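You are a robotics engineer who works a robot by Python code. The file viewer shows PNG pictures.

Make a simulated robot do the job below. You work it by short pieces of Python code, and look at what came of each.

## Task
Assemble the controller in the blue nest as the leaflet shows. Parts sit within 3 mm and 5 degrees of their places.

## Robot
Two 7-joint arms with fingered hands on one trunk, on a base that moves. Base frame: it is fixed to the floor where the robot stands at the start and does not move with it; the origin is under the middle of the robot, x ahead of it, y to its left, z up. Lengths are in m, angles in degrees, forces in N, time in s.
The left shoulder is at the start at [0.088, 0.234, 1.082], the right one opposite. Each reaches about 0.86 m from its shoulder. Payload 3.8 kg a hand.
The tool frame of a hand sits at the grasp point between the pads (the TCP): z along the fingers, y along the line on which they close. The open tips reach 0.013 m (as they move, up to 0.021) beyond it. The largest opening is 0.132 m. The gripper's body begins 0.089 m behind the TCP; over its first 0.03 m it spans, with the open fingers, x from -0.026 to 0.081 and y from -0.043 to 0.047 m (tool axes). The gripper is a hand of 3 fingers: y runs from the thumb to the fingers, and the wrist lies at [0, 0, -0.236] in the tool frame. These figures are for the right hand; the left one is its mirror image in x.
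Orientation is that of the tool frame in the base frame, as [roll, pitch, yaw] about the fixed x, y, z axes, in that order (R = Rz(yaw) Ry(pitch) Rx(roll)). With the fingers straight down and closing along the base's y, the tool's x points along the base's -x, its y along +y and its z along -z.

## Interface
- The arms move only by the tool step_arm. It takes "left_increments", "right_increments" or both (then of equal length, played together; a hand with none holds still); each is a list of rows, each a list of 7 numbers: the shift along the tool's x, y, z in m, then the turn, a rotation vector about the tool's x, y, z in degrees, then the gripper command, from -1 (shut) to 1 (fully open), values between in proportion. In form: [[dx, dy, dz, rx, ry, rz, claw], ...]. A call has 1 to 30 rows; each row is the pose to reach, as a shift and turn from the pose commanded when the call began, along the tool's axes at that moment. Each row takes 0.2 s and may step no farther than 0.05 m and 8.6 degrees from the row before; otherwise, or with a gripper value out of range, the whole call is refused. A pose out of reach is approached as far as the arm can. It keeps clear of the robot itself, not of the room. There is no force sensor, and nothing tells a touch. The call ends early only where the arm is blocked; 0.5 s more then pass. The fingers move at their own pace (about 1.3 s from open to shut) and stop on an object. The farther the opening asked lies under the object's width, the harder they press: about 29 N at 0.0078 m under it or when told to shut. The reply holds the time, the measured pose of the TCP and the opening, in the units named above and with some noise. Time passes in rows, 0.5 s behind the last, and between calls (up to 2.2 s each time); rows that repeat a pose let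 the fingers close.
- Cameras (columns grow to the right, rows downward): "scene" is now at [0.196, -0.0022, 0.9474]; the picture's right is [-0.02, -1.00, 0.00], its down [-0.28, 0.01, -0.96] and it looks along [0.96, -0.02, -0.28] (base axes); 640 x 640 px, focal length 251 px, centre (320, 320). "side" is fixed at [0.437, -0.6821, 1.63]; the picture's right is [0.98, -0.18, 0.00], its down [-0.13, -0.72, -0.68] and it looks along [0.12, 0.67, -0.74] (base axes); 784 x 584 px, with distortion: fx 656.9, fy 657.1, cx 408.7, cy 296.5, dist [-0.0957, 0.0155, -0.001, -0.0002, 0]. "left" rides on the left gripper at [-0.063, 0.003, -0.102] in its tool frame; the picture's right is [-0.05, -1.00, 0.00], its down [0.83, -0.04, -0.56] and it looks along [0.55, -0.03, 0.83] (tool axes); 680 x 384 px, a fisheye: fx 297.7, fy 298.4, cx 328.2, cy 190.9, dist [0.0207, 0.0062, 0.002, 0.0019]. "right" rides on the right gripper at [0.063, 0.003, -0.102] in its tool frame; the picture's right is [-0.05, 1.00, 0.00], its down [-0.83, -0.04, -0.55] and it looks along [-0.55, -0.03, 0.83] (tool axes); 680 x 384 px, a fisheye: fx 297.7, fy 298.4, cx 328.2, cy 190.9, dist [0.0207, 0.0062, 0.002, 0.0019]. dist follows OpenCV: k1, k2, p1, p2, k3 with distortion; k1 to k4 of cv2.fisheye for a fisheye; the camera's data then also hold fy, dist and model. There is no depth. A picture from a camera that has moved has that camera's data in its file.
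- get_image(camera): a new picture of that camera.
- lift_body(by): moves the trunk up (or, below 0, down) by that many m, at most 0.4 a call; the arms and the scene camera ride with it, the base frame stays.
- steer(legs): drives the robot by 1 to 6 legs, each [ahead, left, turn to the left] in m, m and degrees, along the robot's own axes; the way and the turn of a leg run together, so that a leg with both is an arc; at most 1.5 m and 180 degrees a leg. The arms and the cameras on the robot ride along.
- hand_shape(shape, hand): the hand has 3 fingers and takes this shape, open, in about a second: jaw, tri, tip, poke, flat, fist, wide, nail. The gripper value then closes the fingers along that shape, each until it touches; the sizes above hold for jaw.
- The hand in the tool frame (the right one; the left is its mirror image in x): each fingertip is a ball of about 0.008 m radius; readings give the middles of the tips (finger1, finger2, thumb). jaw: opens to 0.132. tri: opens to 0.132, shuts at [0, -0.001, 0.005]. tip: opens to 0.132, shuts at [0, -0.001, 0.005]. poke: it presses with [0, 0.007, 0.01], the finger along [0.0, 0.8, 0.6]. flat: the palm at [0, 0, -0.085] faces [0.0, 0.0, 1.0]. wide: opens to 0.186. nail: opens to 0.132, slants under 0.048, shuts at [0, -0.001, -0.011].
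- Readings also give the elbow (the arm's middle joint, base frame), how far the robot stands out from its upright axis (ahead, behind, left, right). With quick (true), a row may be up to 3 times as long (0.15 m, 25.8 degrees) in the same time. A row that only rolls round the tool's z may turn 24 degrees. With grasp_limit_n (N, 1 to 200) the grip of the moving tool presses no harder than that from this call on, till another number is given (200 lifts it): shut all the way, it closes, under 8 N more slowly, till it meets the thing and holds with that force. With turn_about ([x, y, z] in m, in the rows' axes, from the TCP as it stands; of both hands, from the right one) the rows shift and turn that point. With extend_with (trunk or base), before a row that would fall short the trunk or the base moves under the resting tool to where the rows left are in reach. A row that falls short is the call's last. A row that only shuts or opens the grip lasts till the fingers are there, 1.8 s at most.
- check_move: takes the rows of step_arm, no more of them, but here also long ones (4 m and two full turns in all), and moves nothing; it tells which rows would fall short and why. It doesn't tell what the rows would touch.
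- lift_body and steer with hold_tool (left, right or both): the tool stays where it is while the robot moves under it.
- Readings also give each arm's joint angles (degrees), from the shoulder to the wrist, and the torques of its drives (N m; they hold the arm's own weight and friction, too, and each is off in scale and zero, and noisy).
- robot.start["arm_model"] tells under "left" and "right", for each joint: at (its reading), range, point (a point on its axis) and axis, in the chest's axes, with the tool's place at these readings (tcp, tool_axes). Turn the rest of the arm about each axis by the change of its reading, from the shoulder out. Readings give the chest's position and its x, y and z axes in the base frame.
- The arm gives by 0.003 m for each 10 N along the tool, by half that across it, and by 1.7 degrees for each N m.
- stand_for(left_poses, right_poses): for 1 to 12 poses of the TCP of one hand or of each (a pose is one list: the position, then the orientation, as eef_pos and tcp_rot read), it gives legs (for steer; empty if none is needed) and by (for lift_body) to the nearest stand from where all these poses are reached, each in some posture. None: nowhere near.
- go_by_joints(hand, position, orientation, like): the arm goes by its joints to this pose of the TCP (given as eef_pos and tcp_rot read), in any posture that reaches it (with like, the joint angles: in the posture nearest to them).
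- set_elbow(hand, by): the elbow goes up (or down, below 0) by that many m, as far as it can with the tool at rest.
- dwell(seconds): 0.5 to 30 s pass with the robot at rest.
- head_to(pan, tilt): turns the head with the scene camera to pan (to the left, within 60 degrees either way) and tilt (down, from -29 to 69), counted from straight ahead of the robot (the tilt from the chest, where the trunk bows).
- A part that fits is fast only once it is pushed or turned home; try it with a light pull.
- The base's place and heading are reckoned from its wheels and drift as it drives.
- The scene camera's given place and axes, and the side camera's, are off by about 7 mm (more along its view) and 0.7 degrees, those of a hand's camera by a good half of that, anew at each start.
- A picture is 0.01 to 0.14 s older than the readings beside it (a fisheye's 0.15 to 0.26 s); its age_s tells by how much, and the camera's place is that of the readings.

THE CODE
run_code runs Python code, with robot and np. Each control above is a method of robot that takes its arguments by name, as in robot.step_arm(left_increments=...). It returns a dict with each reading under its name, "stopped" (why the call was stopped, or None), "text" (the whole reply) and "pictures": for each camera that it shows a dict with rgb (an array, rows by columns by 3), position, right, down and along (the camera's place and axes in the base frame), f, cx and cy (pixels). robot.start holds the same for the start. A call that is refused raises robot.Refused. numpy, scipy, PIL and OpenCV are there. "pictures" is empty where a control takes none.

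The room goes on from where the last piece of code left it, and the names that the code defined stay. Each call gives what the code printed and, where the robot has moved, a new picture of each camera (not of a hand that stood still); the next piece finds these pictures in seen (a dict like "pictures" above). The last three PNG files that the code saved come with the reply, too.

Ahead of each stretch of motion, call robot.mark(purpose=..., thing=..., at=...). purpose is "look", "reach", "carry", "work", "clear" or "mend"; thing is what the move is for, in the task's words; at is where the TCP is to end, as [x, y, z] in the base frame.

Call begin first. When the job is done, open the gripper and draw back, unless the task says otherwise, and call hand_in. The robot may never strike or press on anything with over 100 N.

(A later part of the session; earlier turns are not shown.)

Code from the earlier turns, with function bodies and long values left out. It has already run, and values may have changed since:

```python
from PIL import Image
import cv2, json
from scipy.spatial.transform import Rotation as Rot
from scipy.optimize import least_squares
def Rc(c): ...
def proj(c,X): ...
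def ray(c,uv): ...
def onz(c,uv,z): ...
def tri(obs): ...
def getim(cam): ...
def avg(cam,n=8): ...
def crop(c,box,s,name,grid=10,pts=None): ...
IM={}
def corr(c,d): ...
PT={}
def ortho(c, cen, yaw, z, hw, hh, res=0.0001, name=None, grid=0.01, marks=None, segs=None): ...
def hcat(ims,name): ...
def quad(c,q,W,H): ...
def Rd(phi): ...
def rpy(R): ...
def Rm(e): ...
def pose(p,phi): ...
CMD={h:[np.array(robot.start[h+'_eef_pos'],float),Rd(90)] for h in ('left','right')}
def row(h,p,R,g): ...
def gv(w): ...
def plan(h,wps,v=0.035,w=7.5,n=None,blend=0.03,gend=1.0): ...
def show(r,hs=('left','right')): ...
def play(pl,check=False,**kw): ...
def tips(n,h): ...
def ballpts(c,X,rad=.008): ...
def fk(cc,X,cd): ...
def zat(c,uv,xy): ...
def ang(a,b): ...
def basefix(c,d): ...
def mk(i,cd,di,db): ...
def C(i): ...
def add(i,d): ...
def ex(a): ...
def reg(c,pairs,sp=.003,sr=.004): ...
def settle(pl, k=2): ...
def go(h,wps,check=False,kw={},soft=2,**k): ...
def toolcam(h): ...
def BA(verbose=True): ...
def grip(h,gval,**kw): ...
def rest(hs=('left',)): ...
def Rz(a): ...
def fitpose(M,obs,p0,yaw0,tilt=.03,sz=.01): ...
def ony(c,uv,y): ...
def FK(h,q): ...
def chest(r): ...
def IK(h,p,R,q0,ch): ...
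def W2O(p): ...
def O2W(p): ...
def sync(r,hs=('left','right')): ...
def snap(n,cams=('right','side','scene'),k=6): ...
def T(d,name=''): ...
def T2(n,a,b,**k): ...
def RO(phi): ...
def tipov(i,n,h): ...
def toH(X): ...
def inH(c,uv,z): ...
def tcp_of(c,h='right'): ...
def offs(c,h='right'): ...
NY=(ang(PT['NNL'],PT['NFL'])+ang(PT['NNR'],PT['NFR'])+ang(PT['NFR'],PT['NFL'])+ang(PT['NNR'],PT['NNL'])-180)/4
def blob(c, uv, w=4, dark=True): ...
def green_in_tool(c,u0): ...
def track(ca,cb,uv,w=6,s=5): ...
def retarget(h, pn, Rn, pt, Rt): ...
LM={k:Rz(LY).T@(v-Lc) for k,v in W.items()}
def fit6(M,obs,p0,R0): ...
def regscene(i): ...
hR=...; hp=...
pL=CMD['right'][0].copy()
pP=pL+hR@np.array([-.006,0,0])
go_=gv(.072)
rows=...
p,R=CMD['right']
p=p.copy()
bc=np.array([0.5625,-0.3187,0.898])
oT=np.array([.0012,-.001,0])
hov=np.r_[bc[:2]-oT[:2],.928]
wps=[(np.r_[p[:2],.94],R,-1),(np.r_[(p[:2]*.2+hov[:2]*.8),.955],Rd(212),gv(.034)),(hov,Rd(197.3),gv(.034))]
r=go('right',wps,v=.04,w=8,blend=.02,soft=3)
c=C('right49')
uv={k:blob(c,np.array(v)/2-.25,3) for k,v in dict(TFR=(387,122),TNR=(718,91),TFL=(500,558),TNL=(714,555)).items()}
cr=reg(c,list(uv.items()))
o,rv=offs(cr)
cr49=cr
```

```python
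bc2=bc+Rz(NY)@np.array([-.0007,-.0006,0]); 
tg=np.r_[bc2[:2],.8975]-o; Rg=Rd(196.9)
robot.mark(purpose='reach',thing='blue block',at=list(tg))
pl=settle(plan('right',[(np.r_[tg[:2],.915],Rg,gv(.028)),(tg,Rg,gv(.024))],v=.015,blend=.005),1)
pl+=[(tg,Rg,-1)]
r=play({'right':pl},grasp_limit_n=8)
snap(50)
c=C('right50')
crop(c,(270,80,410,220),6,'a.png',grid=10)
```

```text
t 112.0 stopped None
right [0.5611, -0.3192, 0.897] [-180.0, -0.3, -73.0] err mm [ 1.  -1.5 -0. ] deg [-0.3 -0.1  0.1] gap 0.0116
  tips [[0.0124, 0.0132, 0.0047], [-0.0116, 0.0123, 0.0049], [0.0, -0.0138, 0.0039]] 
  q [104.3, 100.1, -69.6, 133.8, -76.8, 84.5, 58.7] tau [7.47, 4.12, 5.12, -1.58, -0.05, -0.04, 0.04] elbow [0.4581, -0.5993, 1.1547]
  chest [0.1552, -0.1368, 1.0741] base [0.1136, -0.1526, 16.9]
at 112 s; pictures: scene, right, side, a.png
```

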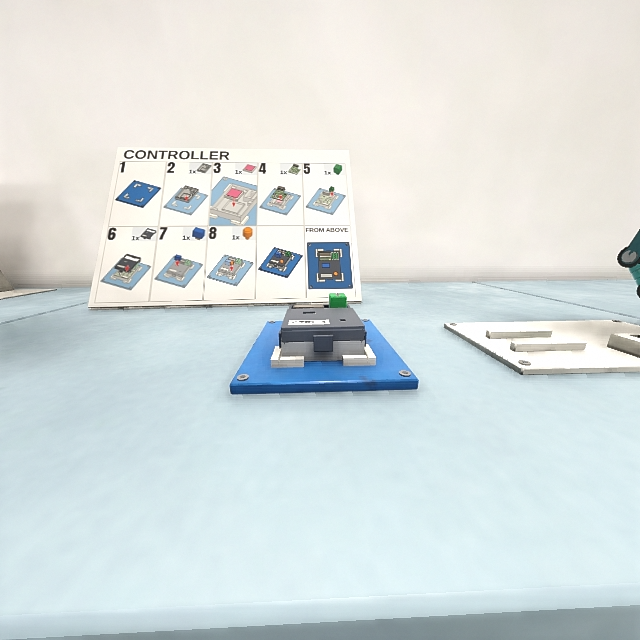

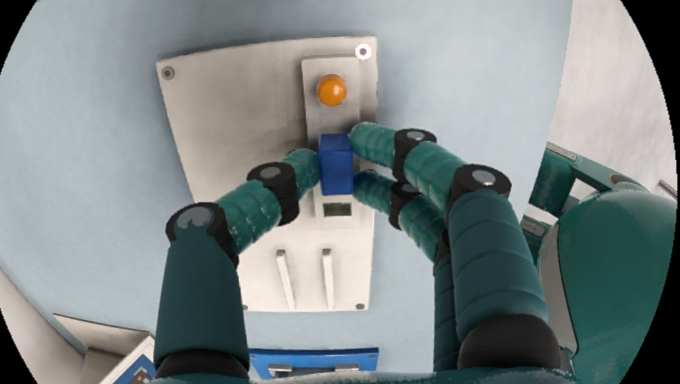

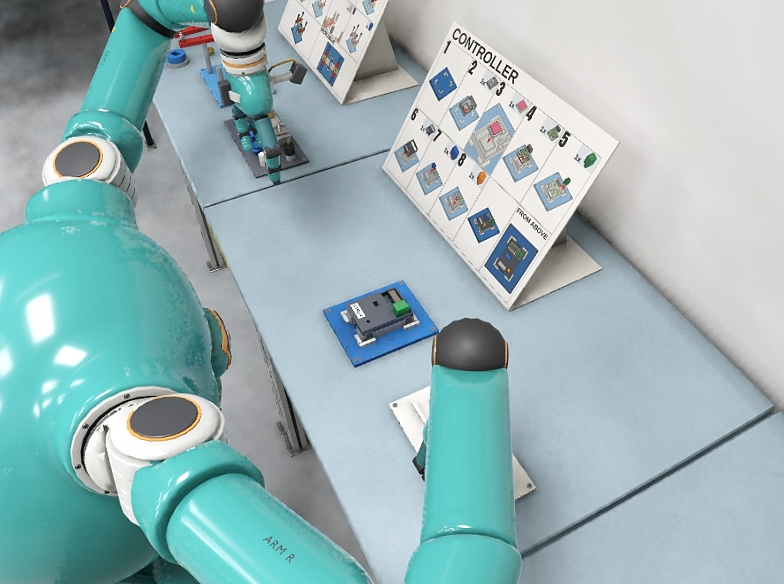

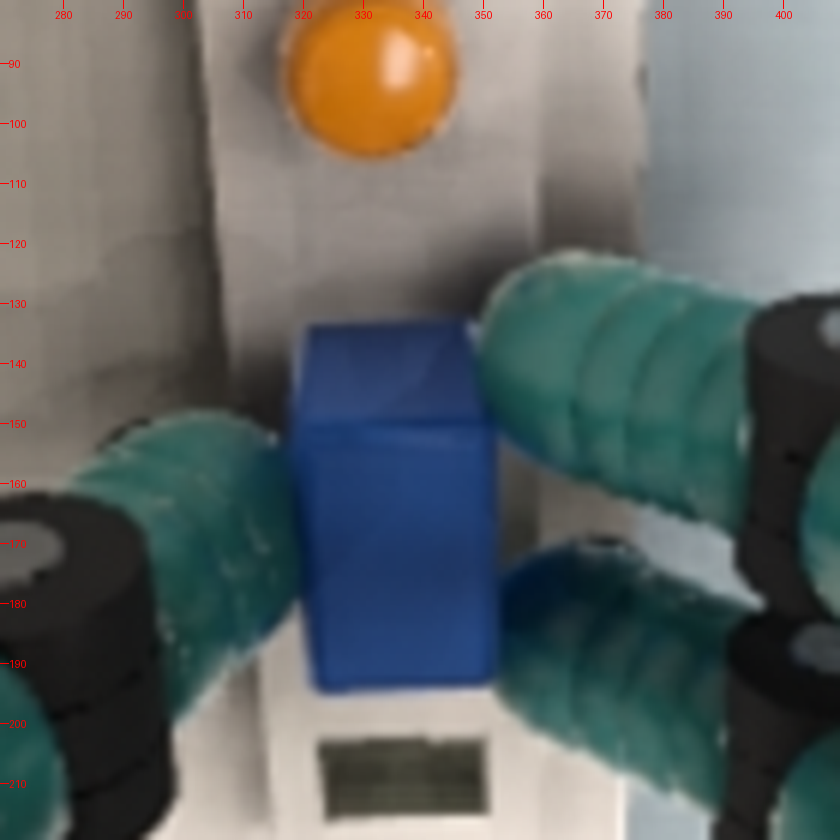

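```python
c=C('right50')
uv={k:blob(c,np.array(v),3) for k,v in dict(TFR=(167,73),TNR=(363,51),TFL=(246,307),TNL=(360,306)).items()}
print(uv)
cr=reg(c,[(k,uv[k]) for k in ('TFR','TNR','TNL')]); o,rv=offs(cr); cr50=cr
print(proj(cr,PT['TFL']))
def px(x,y,box,s): return np.array([box[0]+x/s-.5,box[1]+y/s-.5])
b49=(300,50);b50=(270,80)
obs49=dict(tLF=px(172,789,b49,7),tLN=px(351,781,b49,7),tRF=px(152,522,b49,7),tRN=px(353,512,b49,7),bRF=px(165,438,b49,7),bRN=px(325,434,b49,7))
obs50=dict(tLF=px(313,695,b50,6),tLN=px(497,686,b50,6),tRF=px(290,430,b50,6),tRN=px(497,422,b50,6),bRF=px(304,324,b50,6),bRN=px(470,319,b50,6))
def f(x):
    cx,cy,zt,yaw,a,b,h=x; R=Rz(yaw); M=dict(tLF=(a,b,0),tLN=(-a,b,0),tRF=(a,-b,0),tRN=(-a,-b,0),bRF=(a,-b,-h),bRN=(-a,-b,-h))
    return np.concatenate([proj(cc,R@np.array(M[k])+[cx,cy,zt])[0]-ob[k] for cc,ob in((cr49,obs49),(cr50,obs50)) for k in M])
s=least_squares(f,[*bc2,17.25,.0065,.0107,.019],x_scale=[.001,.001,.001,1,.001,.001,.001]); print(s.x,np.round(s.fun,1))
# knob
def orange(c):
    a=c['rgb'].astype(float); return (a[...,0]-a[...,2])
for cc,box in((cr49,(312,55,356,96)),(cr50,(308,68,354,112))):
    m=orange(cc)[box[1]:box[3],box[0]:box[2]]; m=cv2.resize(m,None,fx=10,fy=10,interpolation=cv2.INTER_CUBIC)>60
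    ys,xs=np.nonzero(m); print([box[0]+(xs.min())/10-.5,box[0]+(xs.max()+1)/10-.5,box[1]+ys.min()/10-.5,box[1]+(ys.max()+1)/10-.5])
crop(cr50,(300,60,365,125),10,'b.png',grid=10)
```

```text
{'TFR': array([166.9507,  73.017 ]), 'TNR': array([362.1515,  51.2717]), 'TFL': array([236.1769, 308.5081]), 'TNL': array([358.5998, 305.857 ])}
shift [-1.  -0.8  1. ] [ 0.04  0.11 -0.21] res 0.2
true tcp [ 0.5619 -0.3199  0.8978] minus cmd mm [ 1.8 -2.1  0.8] deg [-0.16 -0.23  0.43]
[[242.8698 306.5348]]
[ 0.5616 -0.3199  0.8982 17.3695  0.0067  0.0106  0.0186] [ 0.6 -0.1  0.5  0.1  1.2  0.  -0.3  0.4 -0.1  0.2  1.4 -0.2 -0.5 -0.1 -0.6  0.1 -0.1  0.1 -1.2 -0.1 -1.1  0.1  0.6 -0.4]
[320.7, 345.4, 63.4, 88.8]
[316.5, 346.3, 74.3, 106.4]
at 112 s; pictures: b.png
```

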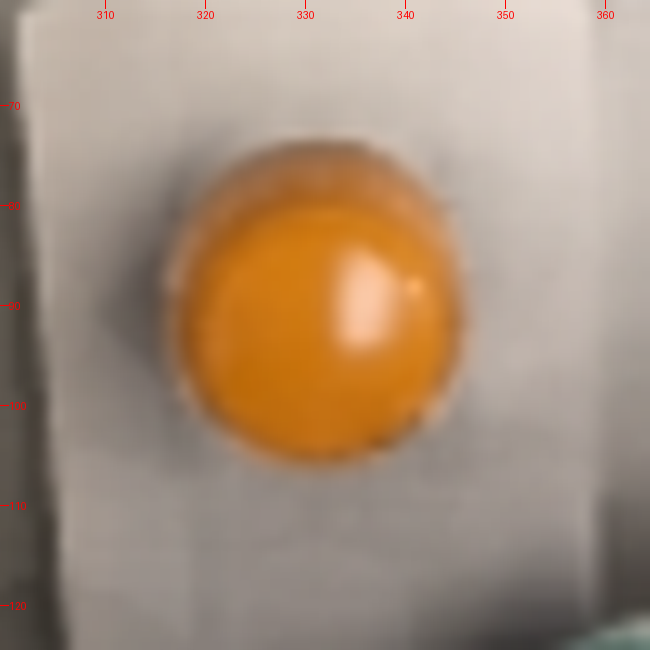

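```python
BM=dict(tLF=np.array([.0067,.0106,0]),tLN=np.array([-.0067,.0106,0]),tRF=np.array([.0067,-.0106,0]),tRN=np.array([-.0067,-.0106,0]),bRF=np.array([.0067,-.0106,-.0186]),bRN=np.array([-.0067,-.0106,-.0186]))
p,R=CMD['right']; p=p.copy()
hole=hp+hR@np.array([-.0011,.010,.0102]); print(hole)
oN=np.array([.001,-.002,0])
hov=np.r_[hole[:2]-oN[:2],.931]
robot.mark(purpose='carry',thing='blue block',at=list(np.r_[hov[:2],.9118]))
pl=[(p+[0,0,z],R,-1) for z in (.003,.010,.020)]
sv=CMD['right']; CMD['right']=[pl[-1][0],R]
pl2=plan('right',[(np.r_[p[:2],.955],R,-1),(np.r_[hov[:2],.955],Rd(197.3),-1),(hov,Rd(197.3),-1)],v=.04,blend=.025)
CMD['right']=sv
r=play({'right':pl+settle(pl2,3)})
snap(51)
c=C('right51')
Image.fromarray(c['rgb']).resize((1360,768),Image.BICUBIC).save('c.png')
crop(c,(270,80,410,220),6,'a.png',grid=10)
crop(C('scene51'),(260,235,390,345),7,'b.png')
```

```text
[ 0.5043 -0.0261  0.8936]
t 115.5 stopped None
right [0.5018, -0.0234, 0.9298] [179.9, 0.0, -73.0] err mm [-1.5  0.7 -1.2] deg [-0.   0.1 -0.3] gap 0.0116
  tips [[0.0124, 0.0132, 0.0047], [-0.0116, 0.0123, 0.0049], [0.0011, -0.0127, 0.0032]] 
  q [127.1, 44.1, -75.3, 109.4, -74.9, 89.5, 93.5] tau [14.73, 4.61, 6.44, -1.58, -0.01, -0.01, 0.0] elbow [0.5829, -0.3117, 1.1604]
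  chest [0.1579, -0.1378, 1.0691] base [0.1136, -0.1526, 16.9]
at 116 s; pictures: scene, right, side, c.png, a.png, b.png
```

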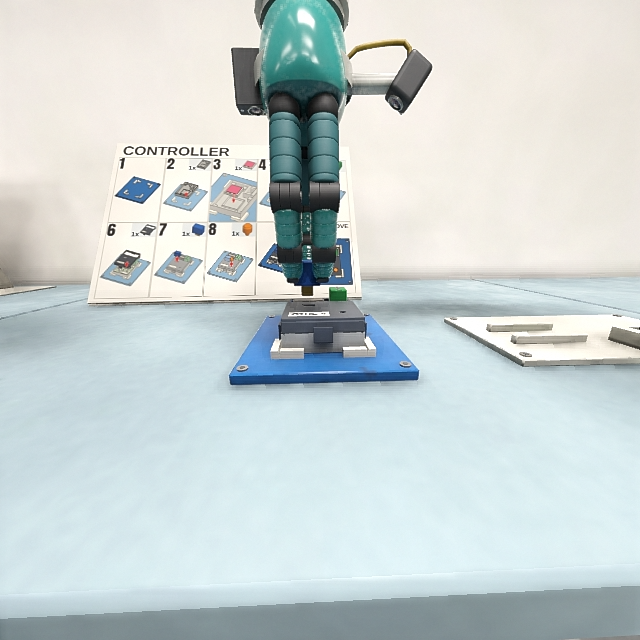

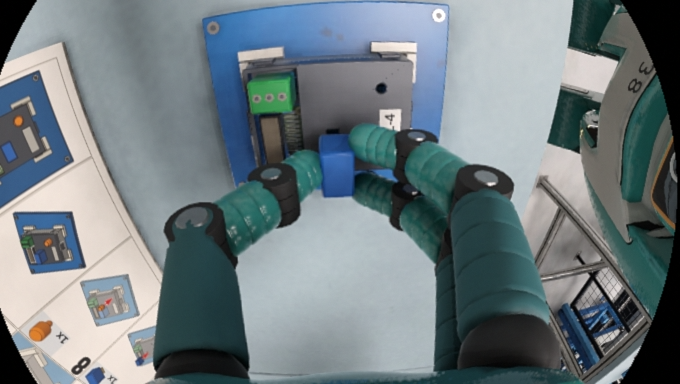

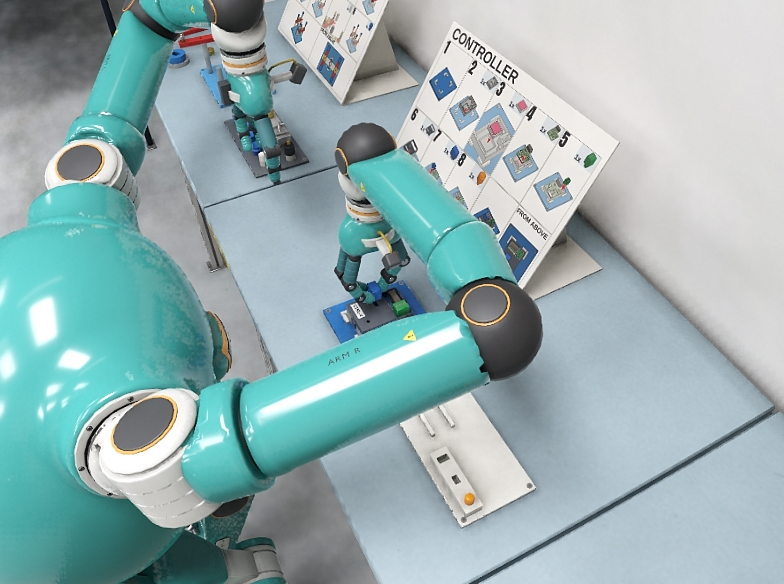

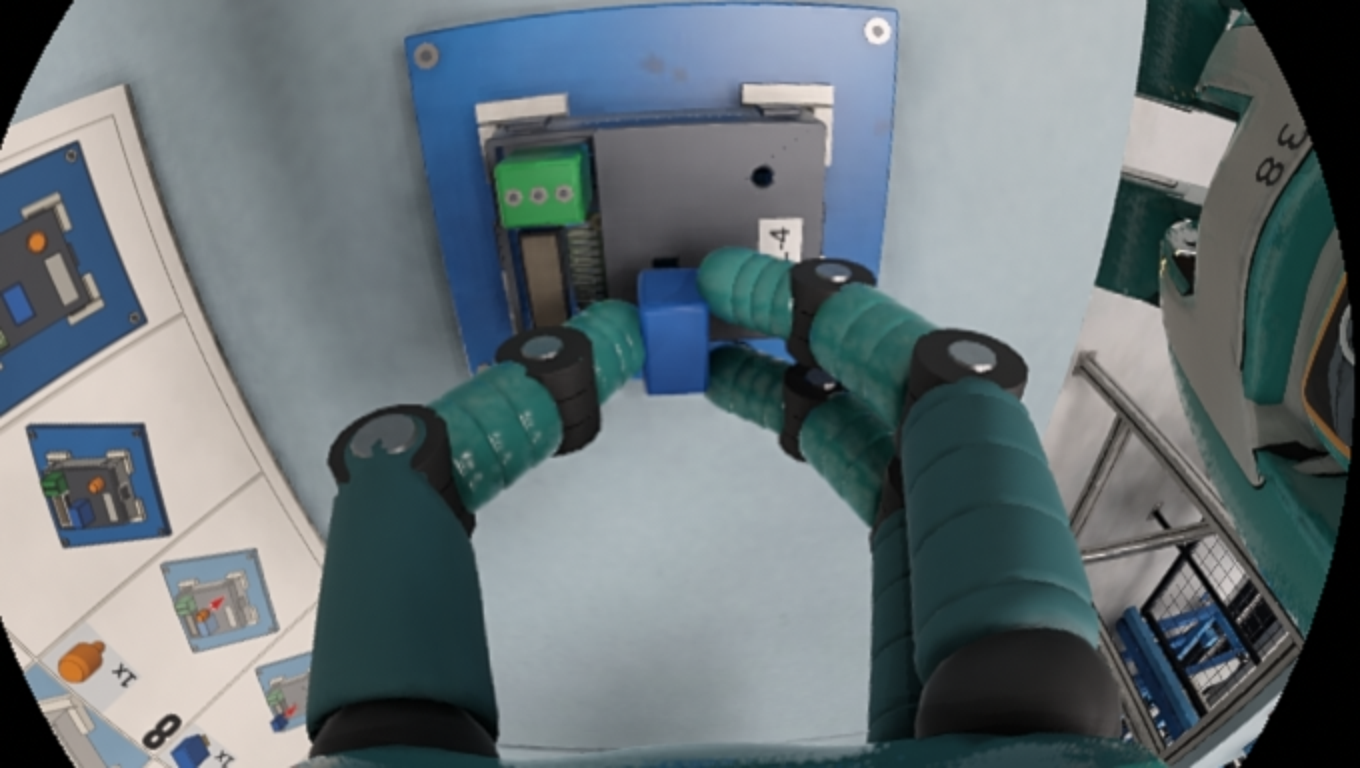

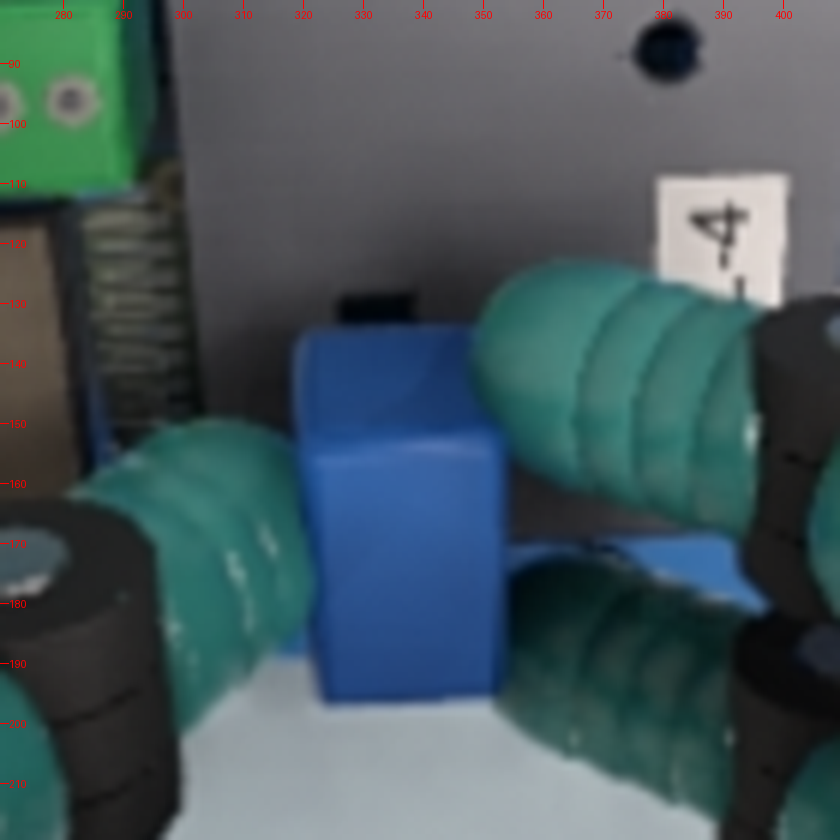

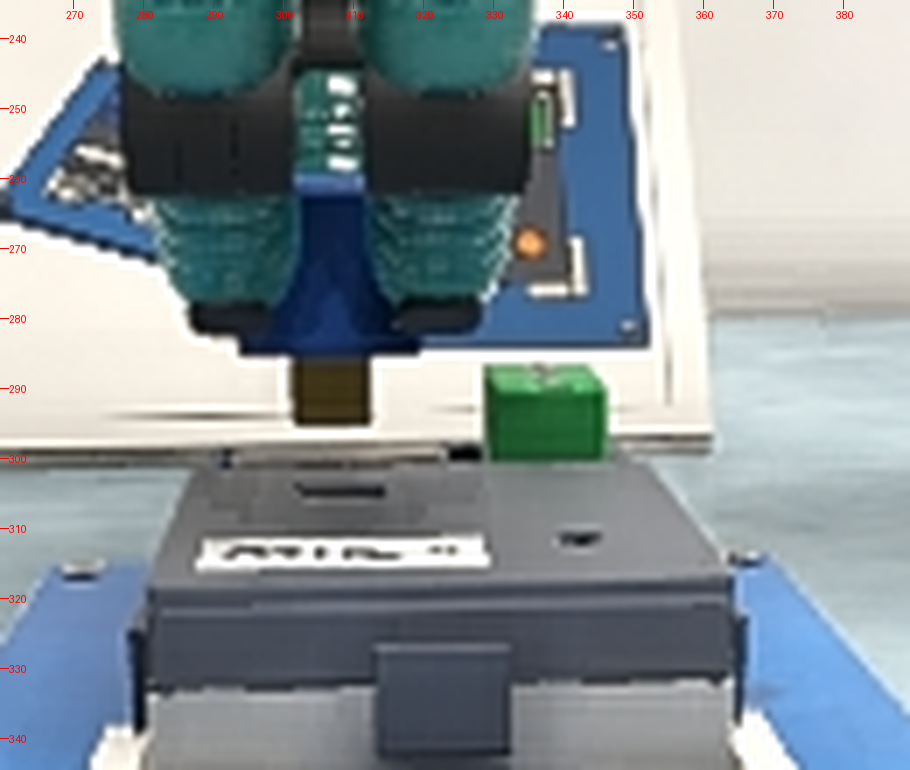

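```python
c=C('right51')
uv={k:blob(c,np.array(v)/2-.25,3) for k,v in dict(NFR=(426,56),NNR=(877,31)).items()}
print(uv)
crop(c,(230,35,430,150),6,'a.png',grid=10)
crop(C('scene51'),(280,250,350,320),13,'b.png',grid=5)
crop(C('side51'),(340,265,430,345),10,'c.png',grid=10)
```

```text
{'NFR': array([212.5326,  27.597 ]), 'NNR': array([438.4007,  15.0861])}
at 116 s; pictures: a.png, b.png, c.png
```

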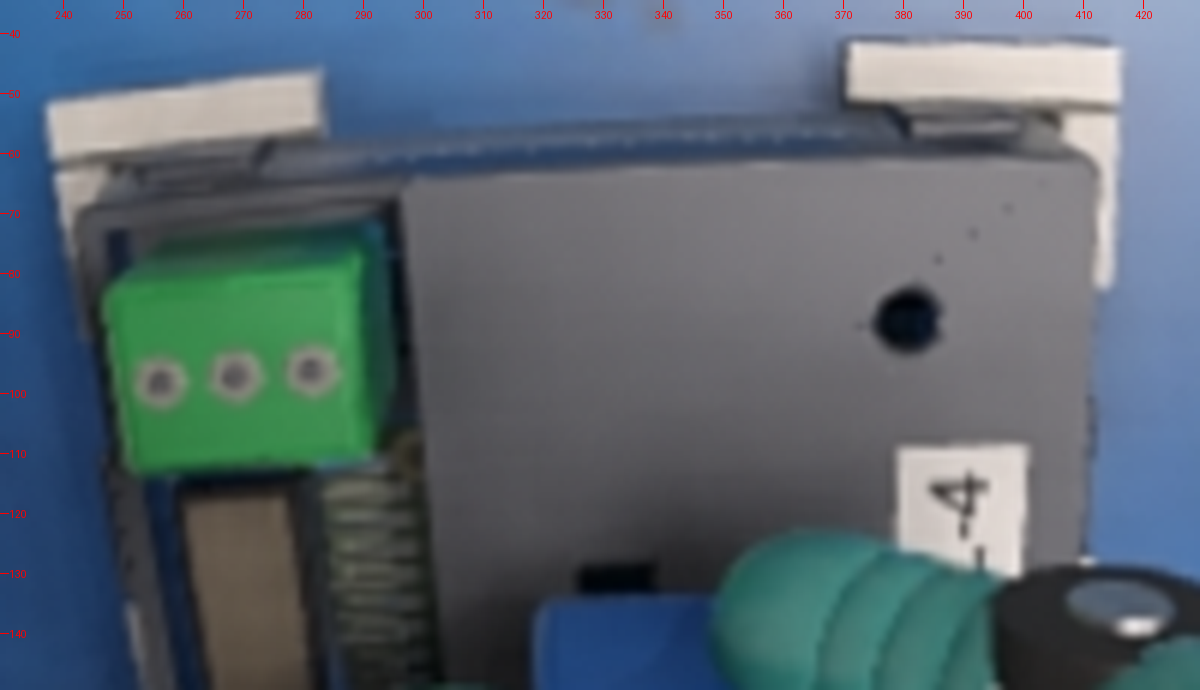

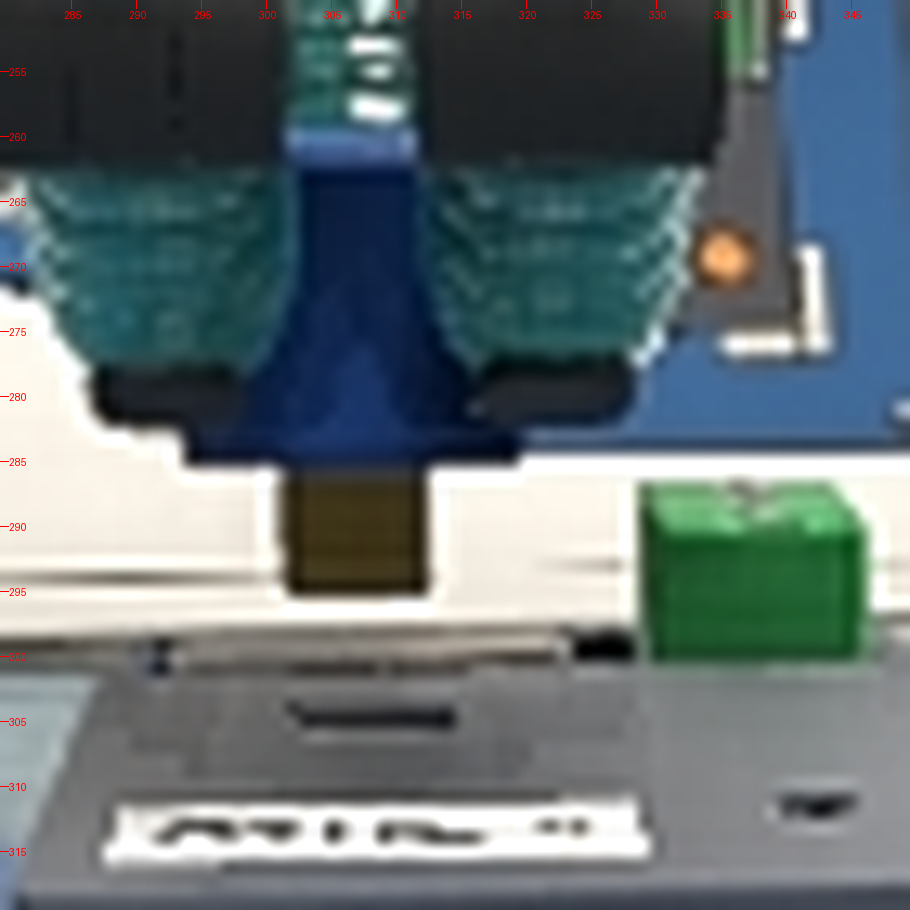

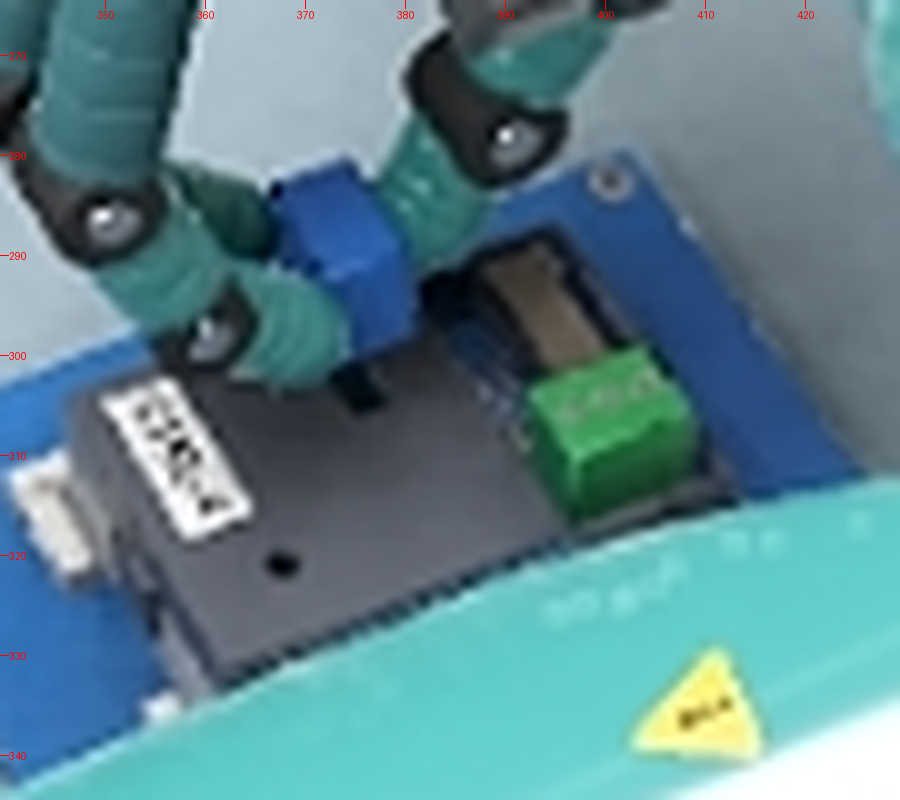

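```python
cs=regscene('scene51')
A=(230,35);B=(280,250);Cc=(270,80)
prs=list(uv.items())+[('bFR',px(47,103,A,6)),('bFRe',px(323,68,A,6))]
print(proj(c,[PT['bFR'],PT['bFRe'],PT['NFL']]),prs)
cr=reg(c,prs); o,rv=offs(cr); cr51=cr
obsL=[(cr,'Lrd',blob(cr,px(908,320,A,6),9)),(cr,'lb',px(896,448,A,6)),(cr,'lc',px(1029,444,A,6)),(cr,'pr',px(402,180,A,6)),
      (cr,(-.0011+.0034,.01-.00525,0),px(577,566,A,6)),(cr,(-.0011-.0034,.01-.00525,0),px(657,562,A,6)),
      (cs,'Lsq',px(374,715,B,13)),(cs,'Lrd',px(817,805,B,13)),(cs,'la',px(118,806,B,13)),(cs,'lb',px(636,800,B,13)),(cs,'lc',px(652,857,B,13)),(cs,'ld',px(102,865,B,13))]
lp,lR=fitpose(LM,obsL,hp+[0,0,.0102],17.6,tilt=.005,sz=.001)
obsB=[(cr,'tLF',px(323,705,Cc,6)),(cr,'tLN',px(503,696,Cc,6)),(cr,'tRF',px(302,440,Cc,6)),(cr,'tRN',px(507,431,Cc,6)),(cr,'bRF',px(301,327,Cc,6)),(cr,'bRN',px(473,323,Cc,6)),
      (cs,(-.0067,.0106,-.0186),px(184,466,B,13)),(cs,(-.0067,-.0106,-.0186),px(521,463,B,13)),(cs,(-.003,0,-.027),px(357,596,B,13)),(cs,(-.0067,0,0),px(352,166,B,13)),(cs,(.0067,0,0),px(352,128,B,13))]
bp,bR=fitpose(BM,obsB,[*hole[:2],.931],17.3,tilt=.05,sz=.01)
hole=lp+lR@LM['Lsq']; stem=bp+bR@np.array([0,0,-.027])
print('stem-hole (lid axes) mm',np.round(lR.T@(stem-hole)*1000,2),'top',np.round(lR.T@(bp-hole)*1000,2), 'rel rot',Rot.from_matrix(lR.T@bR).as_rotvec(degrees=True))
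for q in (px(284,540,B,13),px(429,540,B,13)):
    d=ray(cs,q)[0]@lR; o_=lR.T@(cs['position']-hole); print(np.round((o_+d*(-.003-o_[0])/d[0])*1000,1))
for q in (px(293,715,B,13),px(456,715,B,13)):
    d=ray(cs,q)[0]@lR; o_=lR.T@(cs['position']-hole); print(np.round((o_+d*(-o_[0])/d[0])*1000,1))
```

```text
shift [-0.4  0.3  0. ] [0.   0.01 0.01] res 0.3
[[237.447   51.002 ]
 [282.1973  45.6063]
 [243.4064 185.6664]] [('NFR', array([212.5326,  27.597 ])), ('NNR', array([438.4007,  15.0861])), ('bFR', array([237.3333,  51.6667])), ('bFRe', array([283.3333,  45.8333]))]
shift [ 0.4 -0.3  0.6] [0.02 0.12 0.1 ] res 1.1
true tcp [ 0.5044 -0.0259  0.9309] minus cmd mm [ 1.1 -1.7 -0.1] deg [-0.01  0.06 -0.13]
pos [ 0.5089 -0.0352  0.895 ] tilt [0.1  0.06] yaw 17.29 res px [ 0.  -0.3  0.7 -0.4  0.4 -0.4 -0.5 -0.1 -0.3  0.1 -0.4  0.1  0.4  0.1  0.1 -0.2 -0.6  0.6 -0.4  0.3 -0.3 -0.3 -0.7 -0.1]
pos [ 0.5031 -0.0255  0.9316] tilt [ 0.67 -2.38] yaw 16.40 res px [-0.5 -0.3  0.1 -0.5  0.5  0.1 -0.2 -0.2 -0.3  0.9  0.5  0.   0.   0.1  0.3  0.   0.2 -0.9 -0.4 -0.4  0.1  0.9]
stem-hole (lid axes) mm [-0.4   0.95  9.57] top [-1.58  1.03 36.55] rel rot [-0.1553 -2.499  -0.8851]
[-3.   5.8 12.3]
[-3.  -3.5 12.2]
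[0.  5.6 0.2]
[ 0.  -5.1  0. ]
at 116 s; pictures: none, as the robot has not moved
```

```python
lR0=Rz(17.3)
pt=hole+[0,0,.027+.0012]
pn,Rn=retarget('right',bp,bR,pt,lR0)
print(pn,Rot.from_matrix(Rn@CMD['right'][1].T).as_rotvec(degrees=True))
r=go('right',[(pn,Rn,-1)],n=3,soft=2)
snap(52)
c=C('right52'); crop(c,(270,80,410,220),6,'a.png',grid=10)
crop(C('scene52'),(280,250,350,320),13,'b.png',grid=5)
crop(c,(190,5,470,150),4,'c.png',grid=10)
```

```text
[ 0.5051 -0.0246  0.9226] [-0.6903  2.3703  0.8992]
t 116.6 stopped None
right [0.5037, -0.0241, 0.9227] [177.6, 0.1, -71.9] err mm [-1.4  0.5  0.1] deg [ 0.1 -0.1 -0.1] gap 0.0116
  tips [[0.0124, 0.0132, 0.0047], [-0.0116, 0.0123, 0.0049], [0.0011, -0.0127, 0.0032]] 
  q [125.5, 43.9, -75.4, 107.8, -74.0, 89.5, 90.6] tau [15.26, 3.91, 6.34, -1.54, -0.01, -0.01, 0.04] elbow [0.5827, -0.313, 1.1552]
  chest [0.158, -0.1378, 1.0691] base [0.1136, -0.1526, 16.9]
at 117 s; pictures: scene, right, side, a.png, b.png, c.png
```

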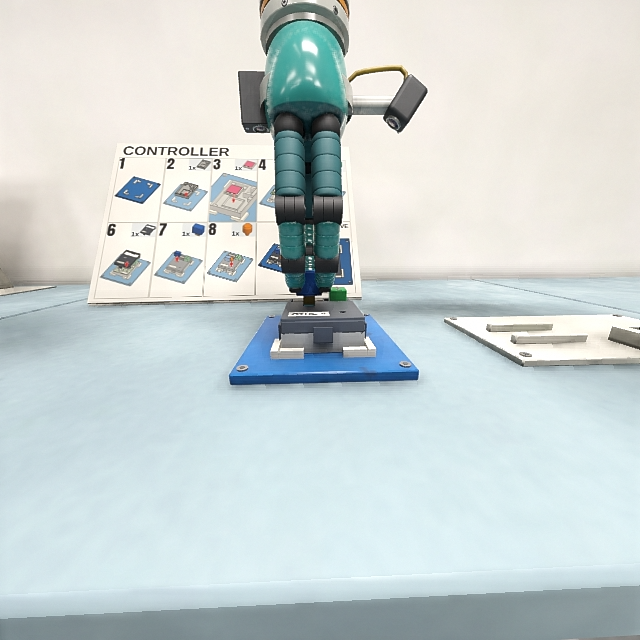

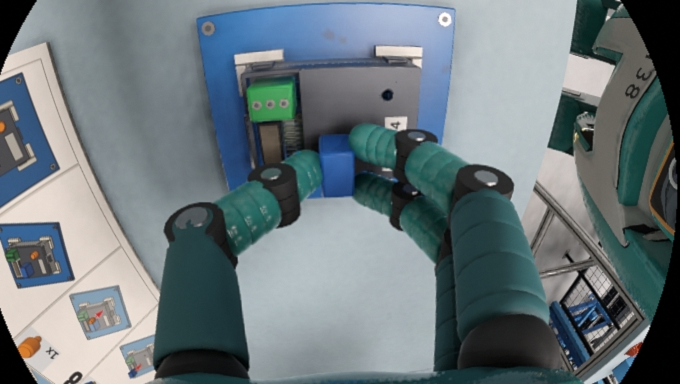

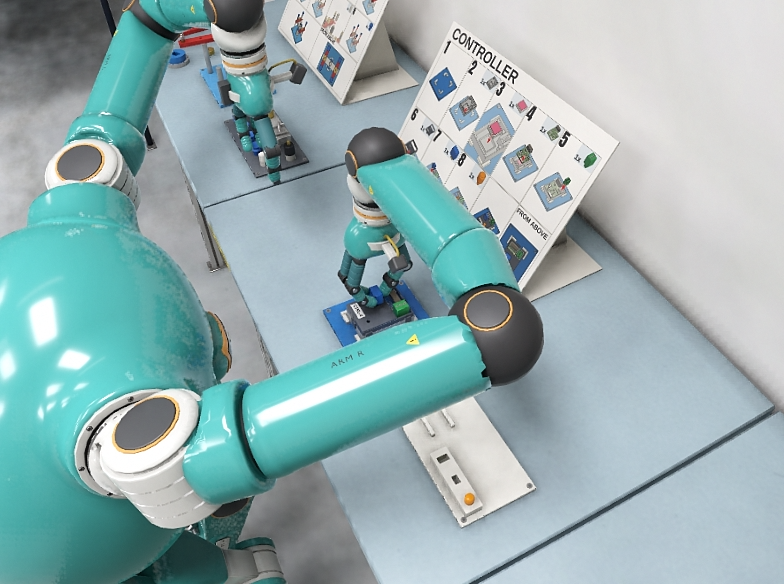

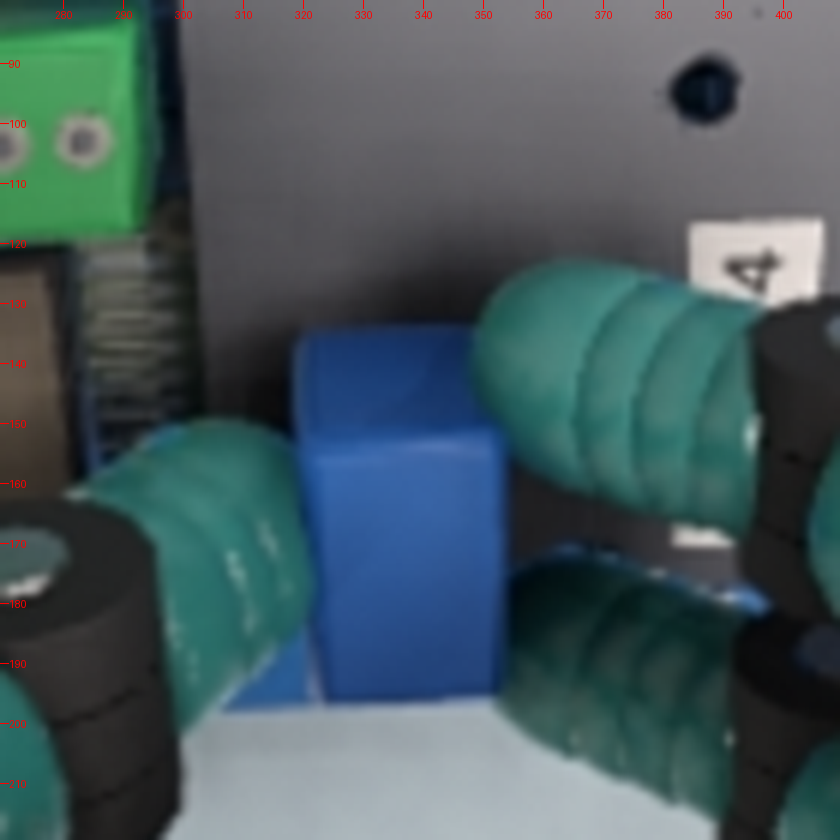

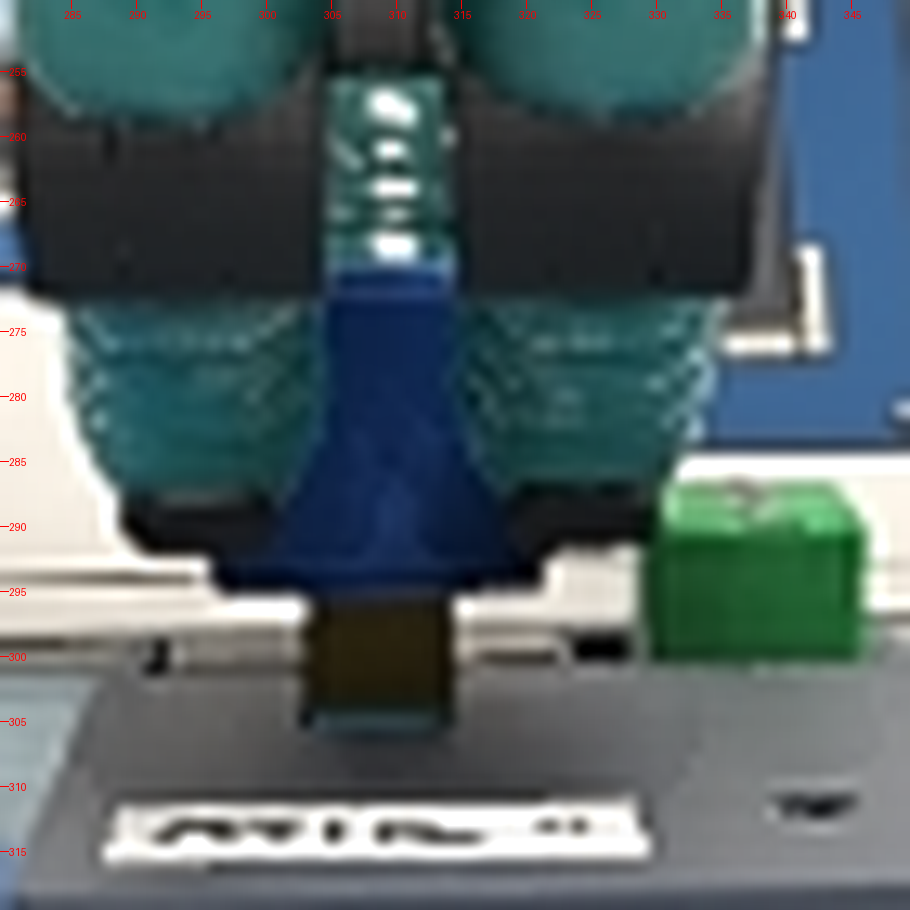

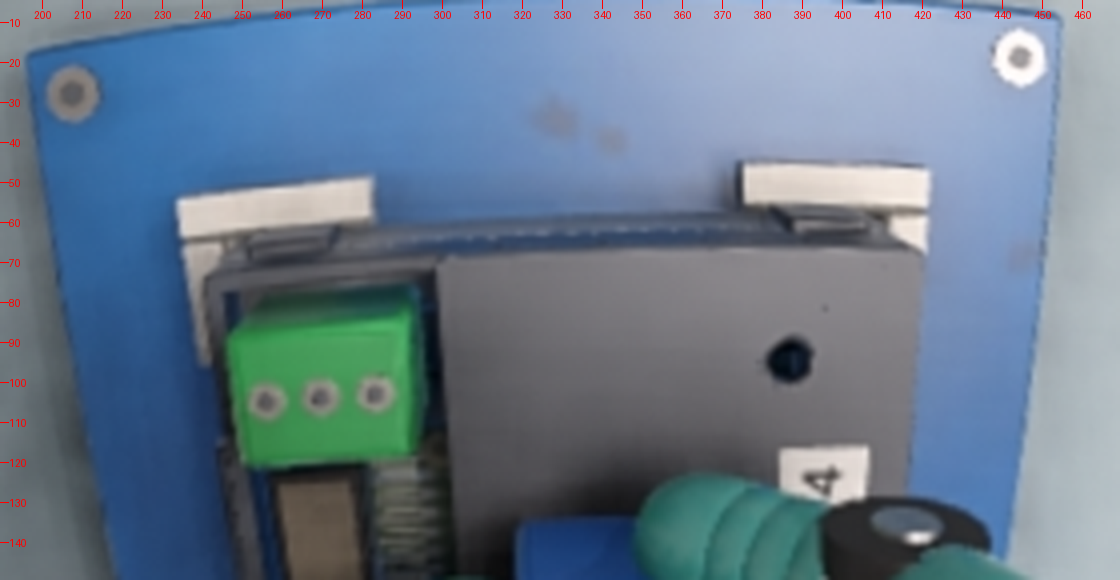

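```python
D=(190,5)
uv={k:blob(c,px(*v,D,4),3) for k,v in dict(NFR=(73,94),NNR=(1020,57)).items()}
prs=list(uv.items())+[(lp+lR@LM['Lrd'],blob(c,px(790,360,D,4),9)),(lp+lR@LM['lb'],px(689,224,Cc,6)),(lp+lR@LM['lc'],px(824,219,Cc,6))]
cr=reg(c,prs); o,rv=offs(cr); cr52=cr
def carry(ca,cb,p,R):
    Ra=np.c_[ca['right'],ca['down'],ca['along']]; Rb=np.c_[cb['right'],cb['down'],cb['along']]; Dm=Rb@Ra.T
    return Dm@(p-ca['position'])+cb['position'],Dm@R
bp2,bR2=carry(cr51,cr,bp,bR); stem=bp2+bR2@np.array([0,0,-.027])
print('stem-hole mm',np.round(lR0.T@(stem-hole)*1000,2),'rel rot',Rot.from_matrix(lR0.T@bR2).as_rotvec(degrees=True))
```

```text
shift [ 2.2 -0.7 -0.7] [ 0.   -0.1   0.05] res 0.4
true tcp [ 0.5067 -0.0263  0.922 ] minus cmd mm [ 1.6 -1.7 -0.6] deg [ 0.08 -0.1  -0.03]
stem-hole mm [ 0.64 -0.14  0.68] rel rot [ 0.0352 -0.183   0.1005]
at 117 s; pictures: none, as the robot has not moved
```

```python
p,R=CMD['right']; p=p+lR0@np.array([-.0005,.0002,0])
rows=[(p+[0,0,z],R,-1) for z in (0,-.0008,-.0025,-.005,-.007,-.008)]
r=play({'right':rows})
snap(53)
c=C('right53'); crop(c,(270,80,410,220),6,'a.png',grid=10)
crop(C('scene53'),(280,250,350,320),13,'b.png',grid=5)
```

```text
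t 118.1 stopped None
right [0.5041, -0.0245, 0.9176] [177.7, 0.2, -71.9] err mm [-0.5  0.   3. ] deg [ 0.2 -0.1 -0.1] gap 0.0121
  tips [[0.0124, 0.0132, 0.0047], [-0.0116, 0.0123, 0.0049], [0.0011, -0.0127, 0.0032]] 
  q [125.0, 43.8, -75.7, 108.0, -74.7, 89.0, 90.8] tau [12.75, 2.97, 4.17, -1.04, -0.02, -0.04, 0.04] elbow [0.5859, -0.3138, 1.152]
  chest [0.1576, -0.138, 1.0691] base [0.1136, -0.1526, 16.9]
at 118 s; pictures: scene, right, side, a.png, b.png
```

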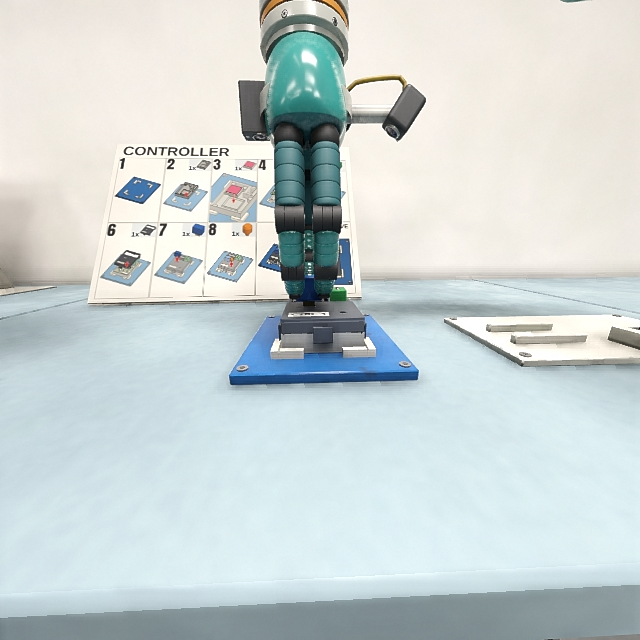

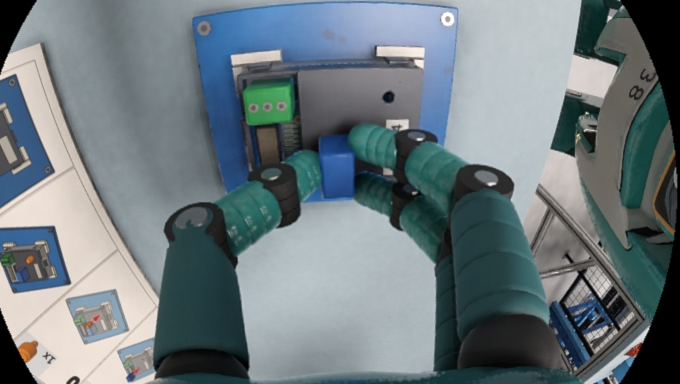

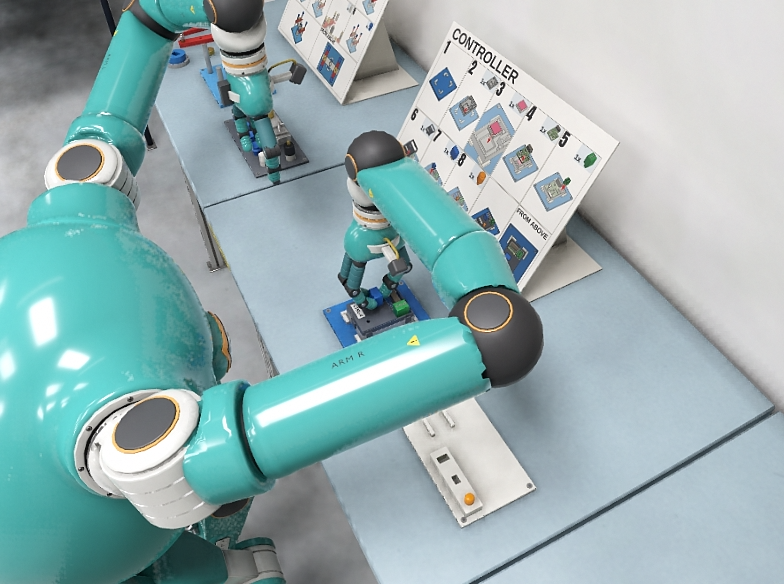

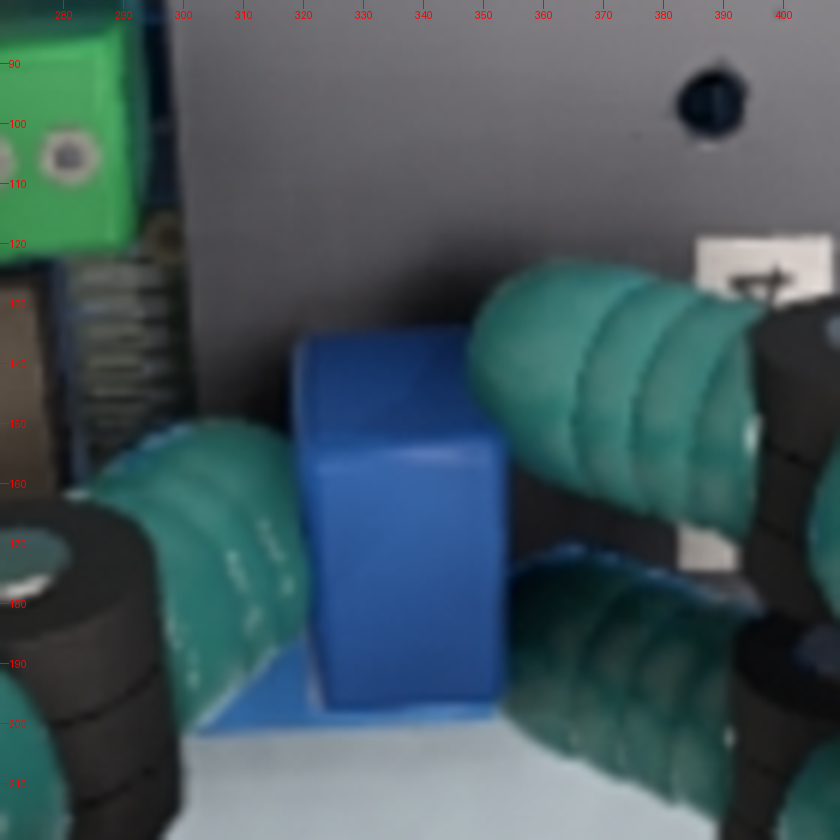

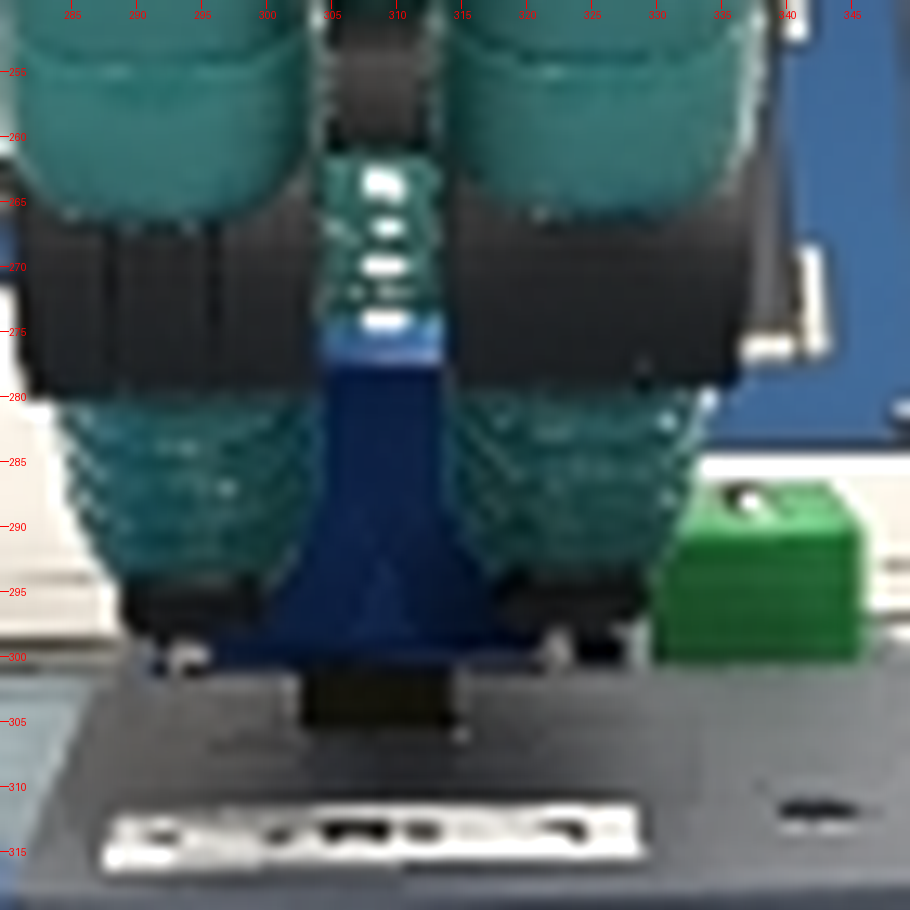

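```python
print(list(IM.keys()))
ims=[]
for n in (45,47):
    cc=C('right%d'%n); ims.append(Image.fromarray(cc['rgb'][155:185,292:332]).resize((480,360),Image.BICUBIC))
hcat(ims,'a.png')
cc=C('right51'); im=Image.fromarray(cc['rgb'][200:384,0:170]).resize((170*6,184*6),Image.BICUBIC).rotate(-100,expand=True); im.save('b.png')
crop(C('scene49'),(150,225,355,300),6,'c.png',grid=50)
```

```text
['side0', 'scene0', 'left0', 'right0', 'left1', 'side1', 'scene1', 'left2', 'side2', 'scene2', 'left3', 'side3', 'scene3', 'left4', 'side4', 'scene4', 'left5', 'left6', 'left7', 'scene7', 'left8', 'side8', 'scene8', 'left9', 'side9', 'scene9', 'left10', 'side10', 'scene10', 'right11', 'scene11', 'side11', 'left11', 'right12', 'side12', 'scene12', 'right13', 'side13', 'scene13', 'right14', 'scene14', 'right15', 'right16', 'scene16', 'right17', 'side17', 'scene17', 'right18', 'scene18', 'right19', 'scene19', 'right20', 'side20', 'scene20', 'right21', 'side21', 'scene21', 'right22', 'scene22', 'right23', 'scene23', 'right24', 'side24', 'scene24', 'right25', 'side25', 'scene25', 'right26', 'side26', 'scene26', 'right27', 'side27', 'scene27', 'right28', 'side28', 'scene28', 'right29', 'right30', 'scene30', 'right31', 'right32', 'right33', 'side33', 'scene33', 'right34', 'side34', 'scene34', 'right35', 'side35', 'scene35', 'right36', 'scene36', 'right37', 'scene37', 'right38', 'scene38', 'right39', 'side39', 'scene39', 'right40', 'scene40', 'right41', 'right42', 'right43', 'side43', 'scene43', 'right44', 'side44', 'scene44', 'right45', 'side45', 'scene45', 'right46', 'side46', 'scene46', 'right47', 'side47', 'scene47', 'right48', 'side48', 'scene48', 'right49', 'side49', 'scene49', 'right50', 'side50', 'scene50', 'right51', 'side51', 'scene51', 'right52', 'side52', 'scene52', 'right53', 'side53',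 'scene53']
at 118 s; pictures: a.png, b.png, c.png
```

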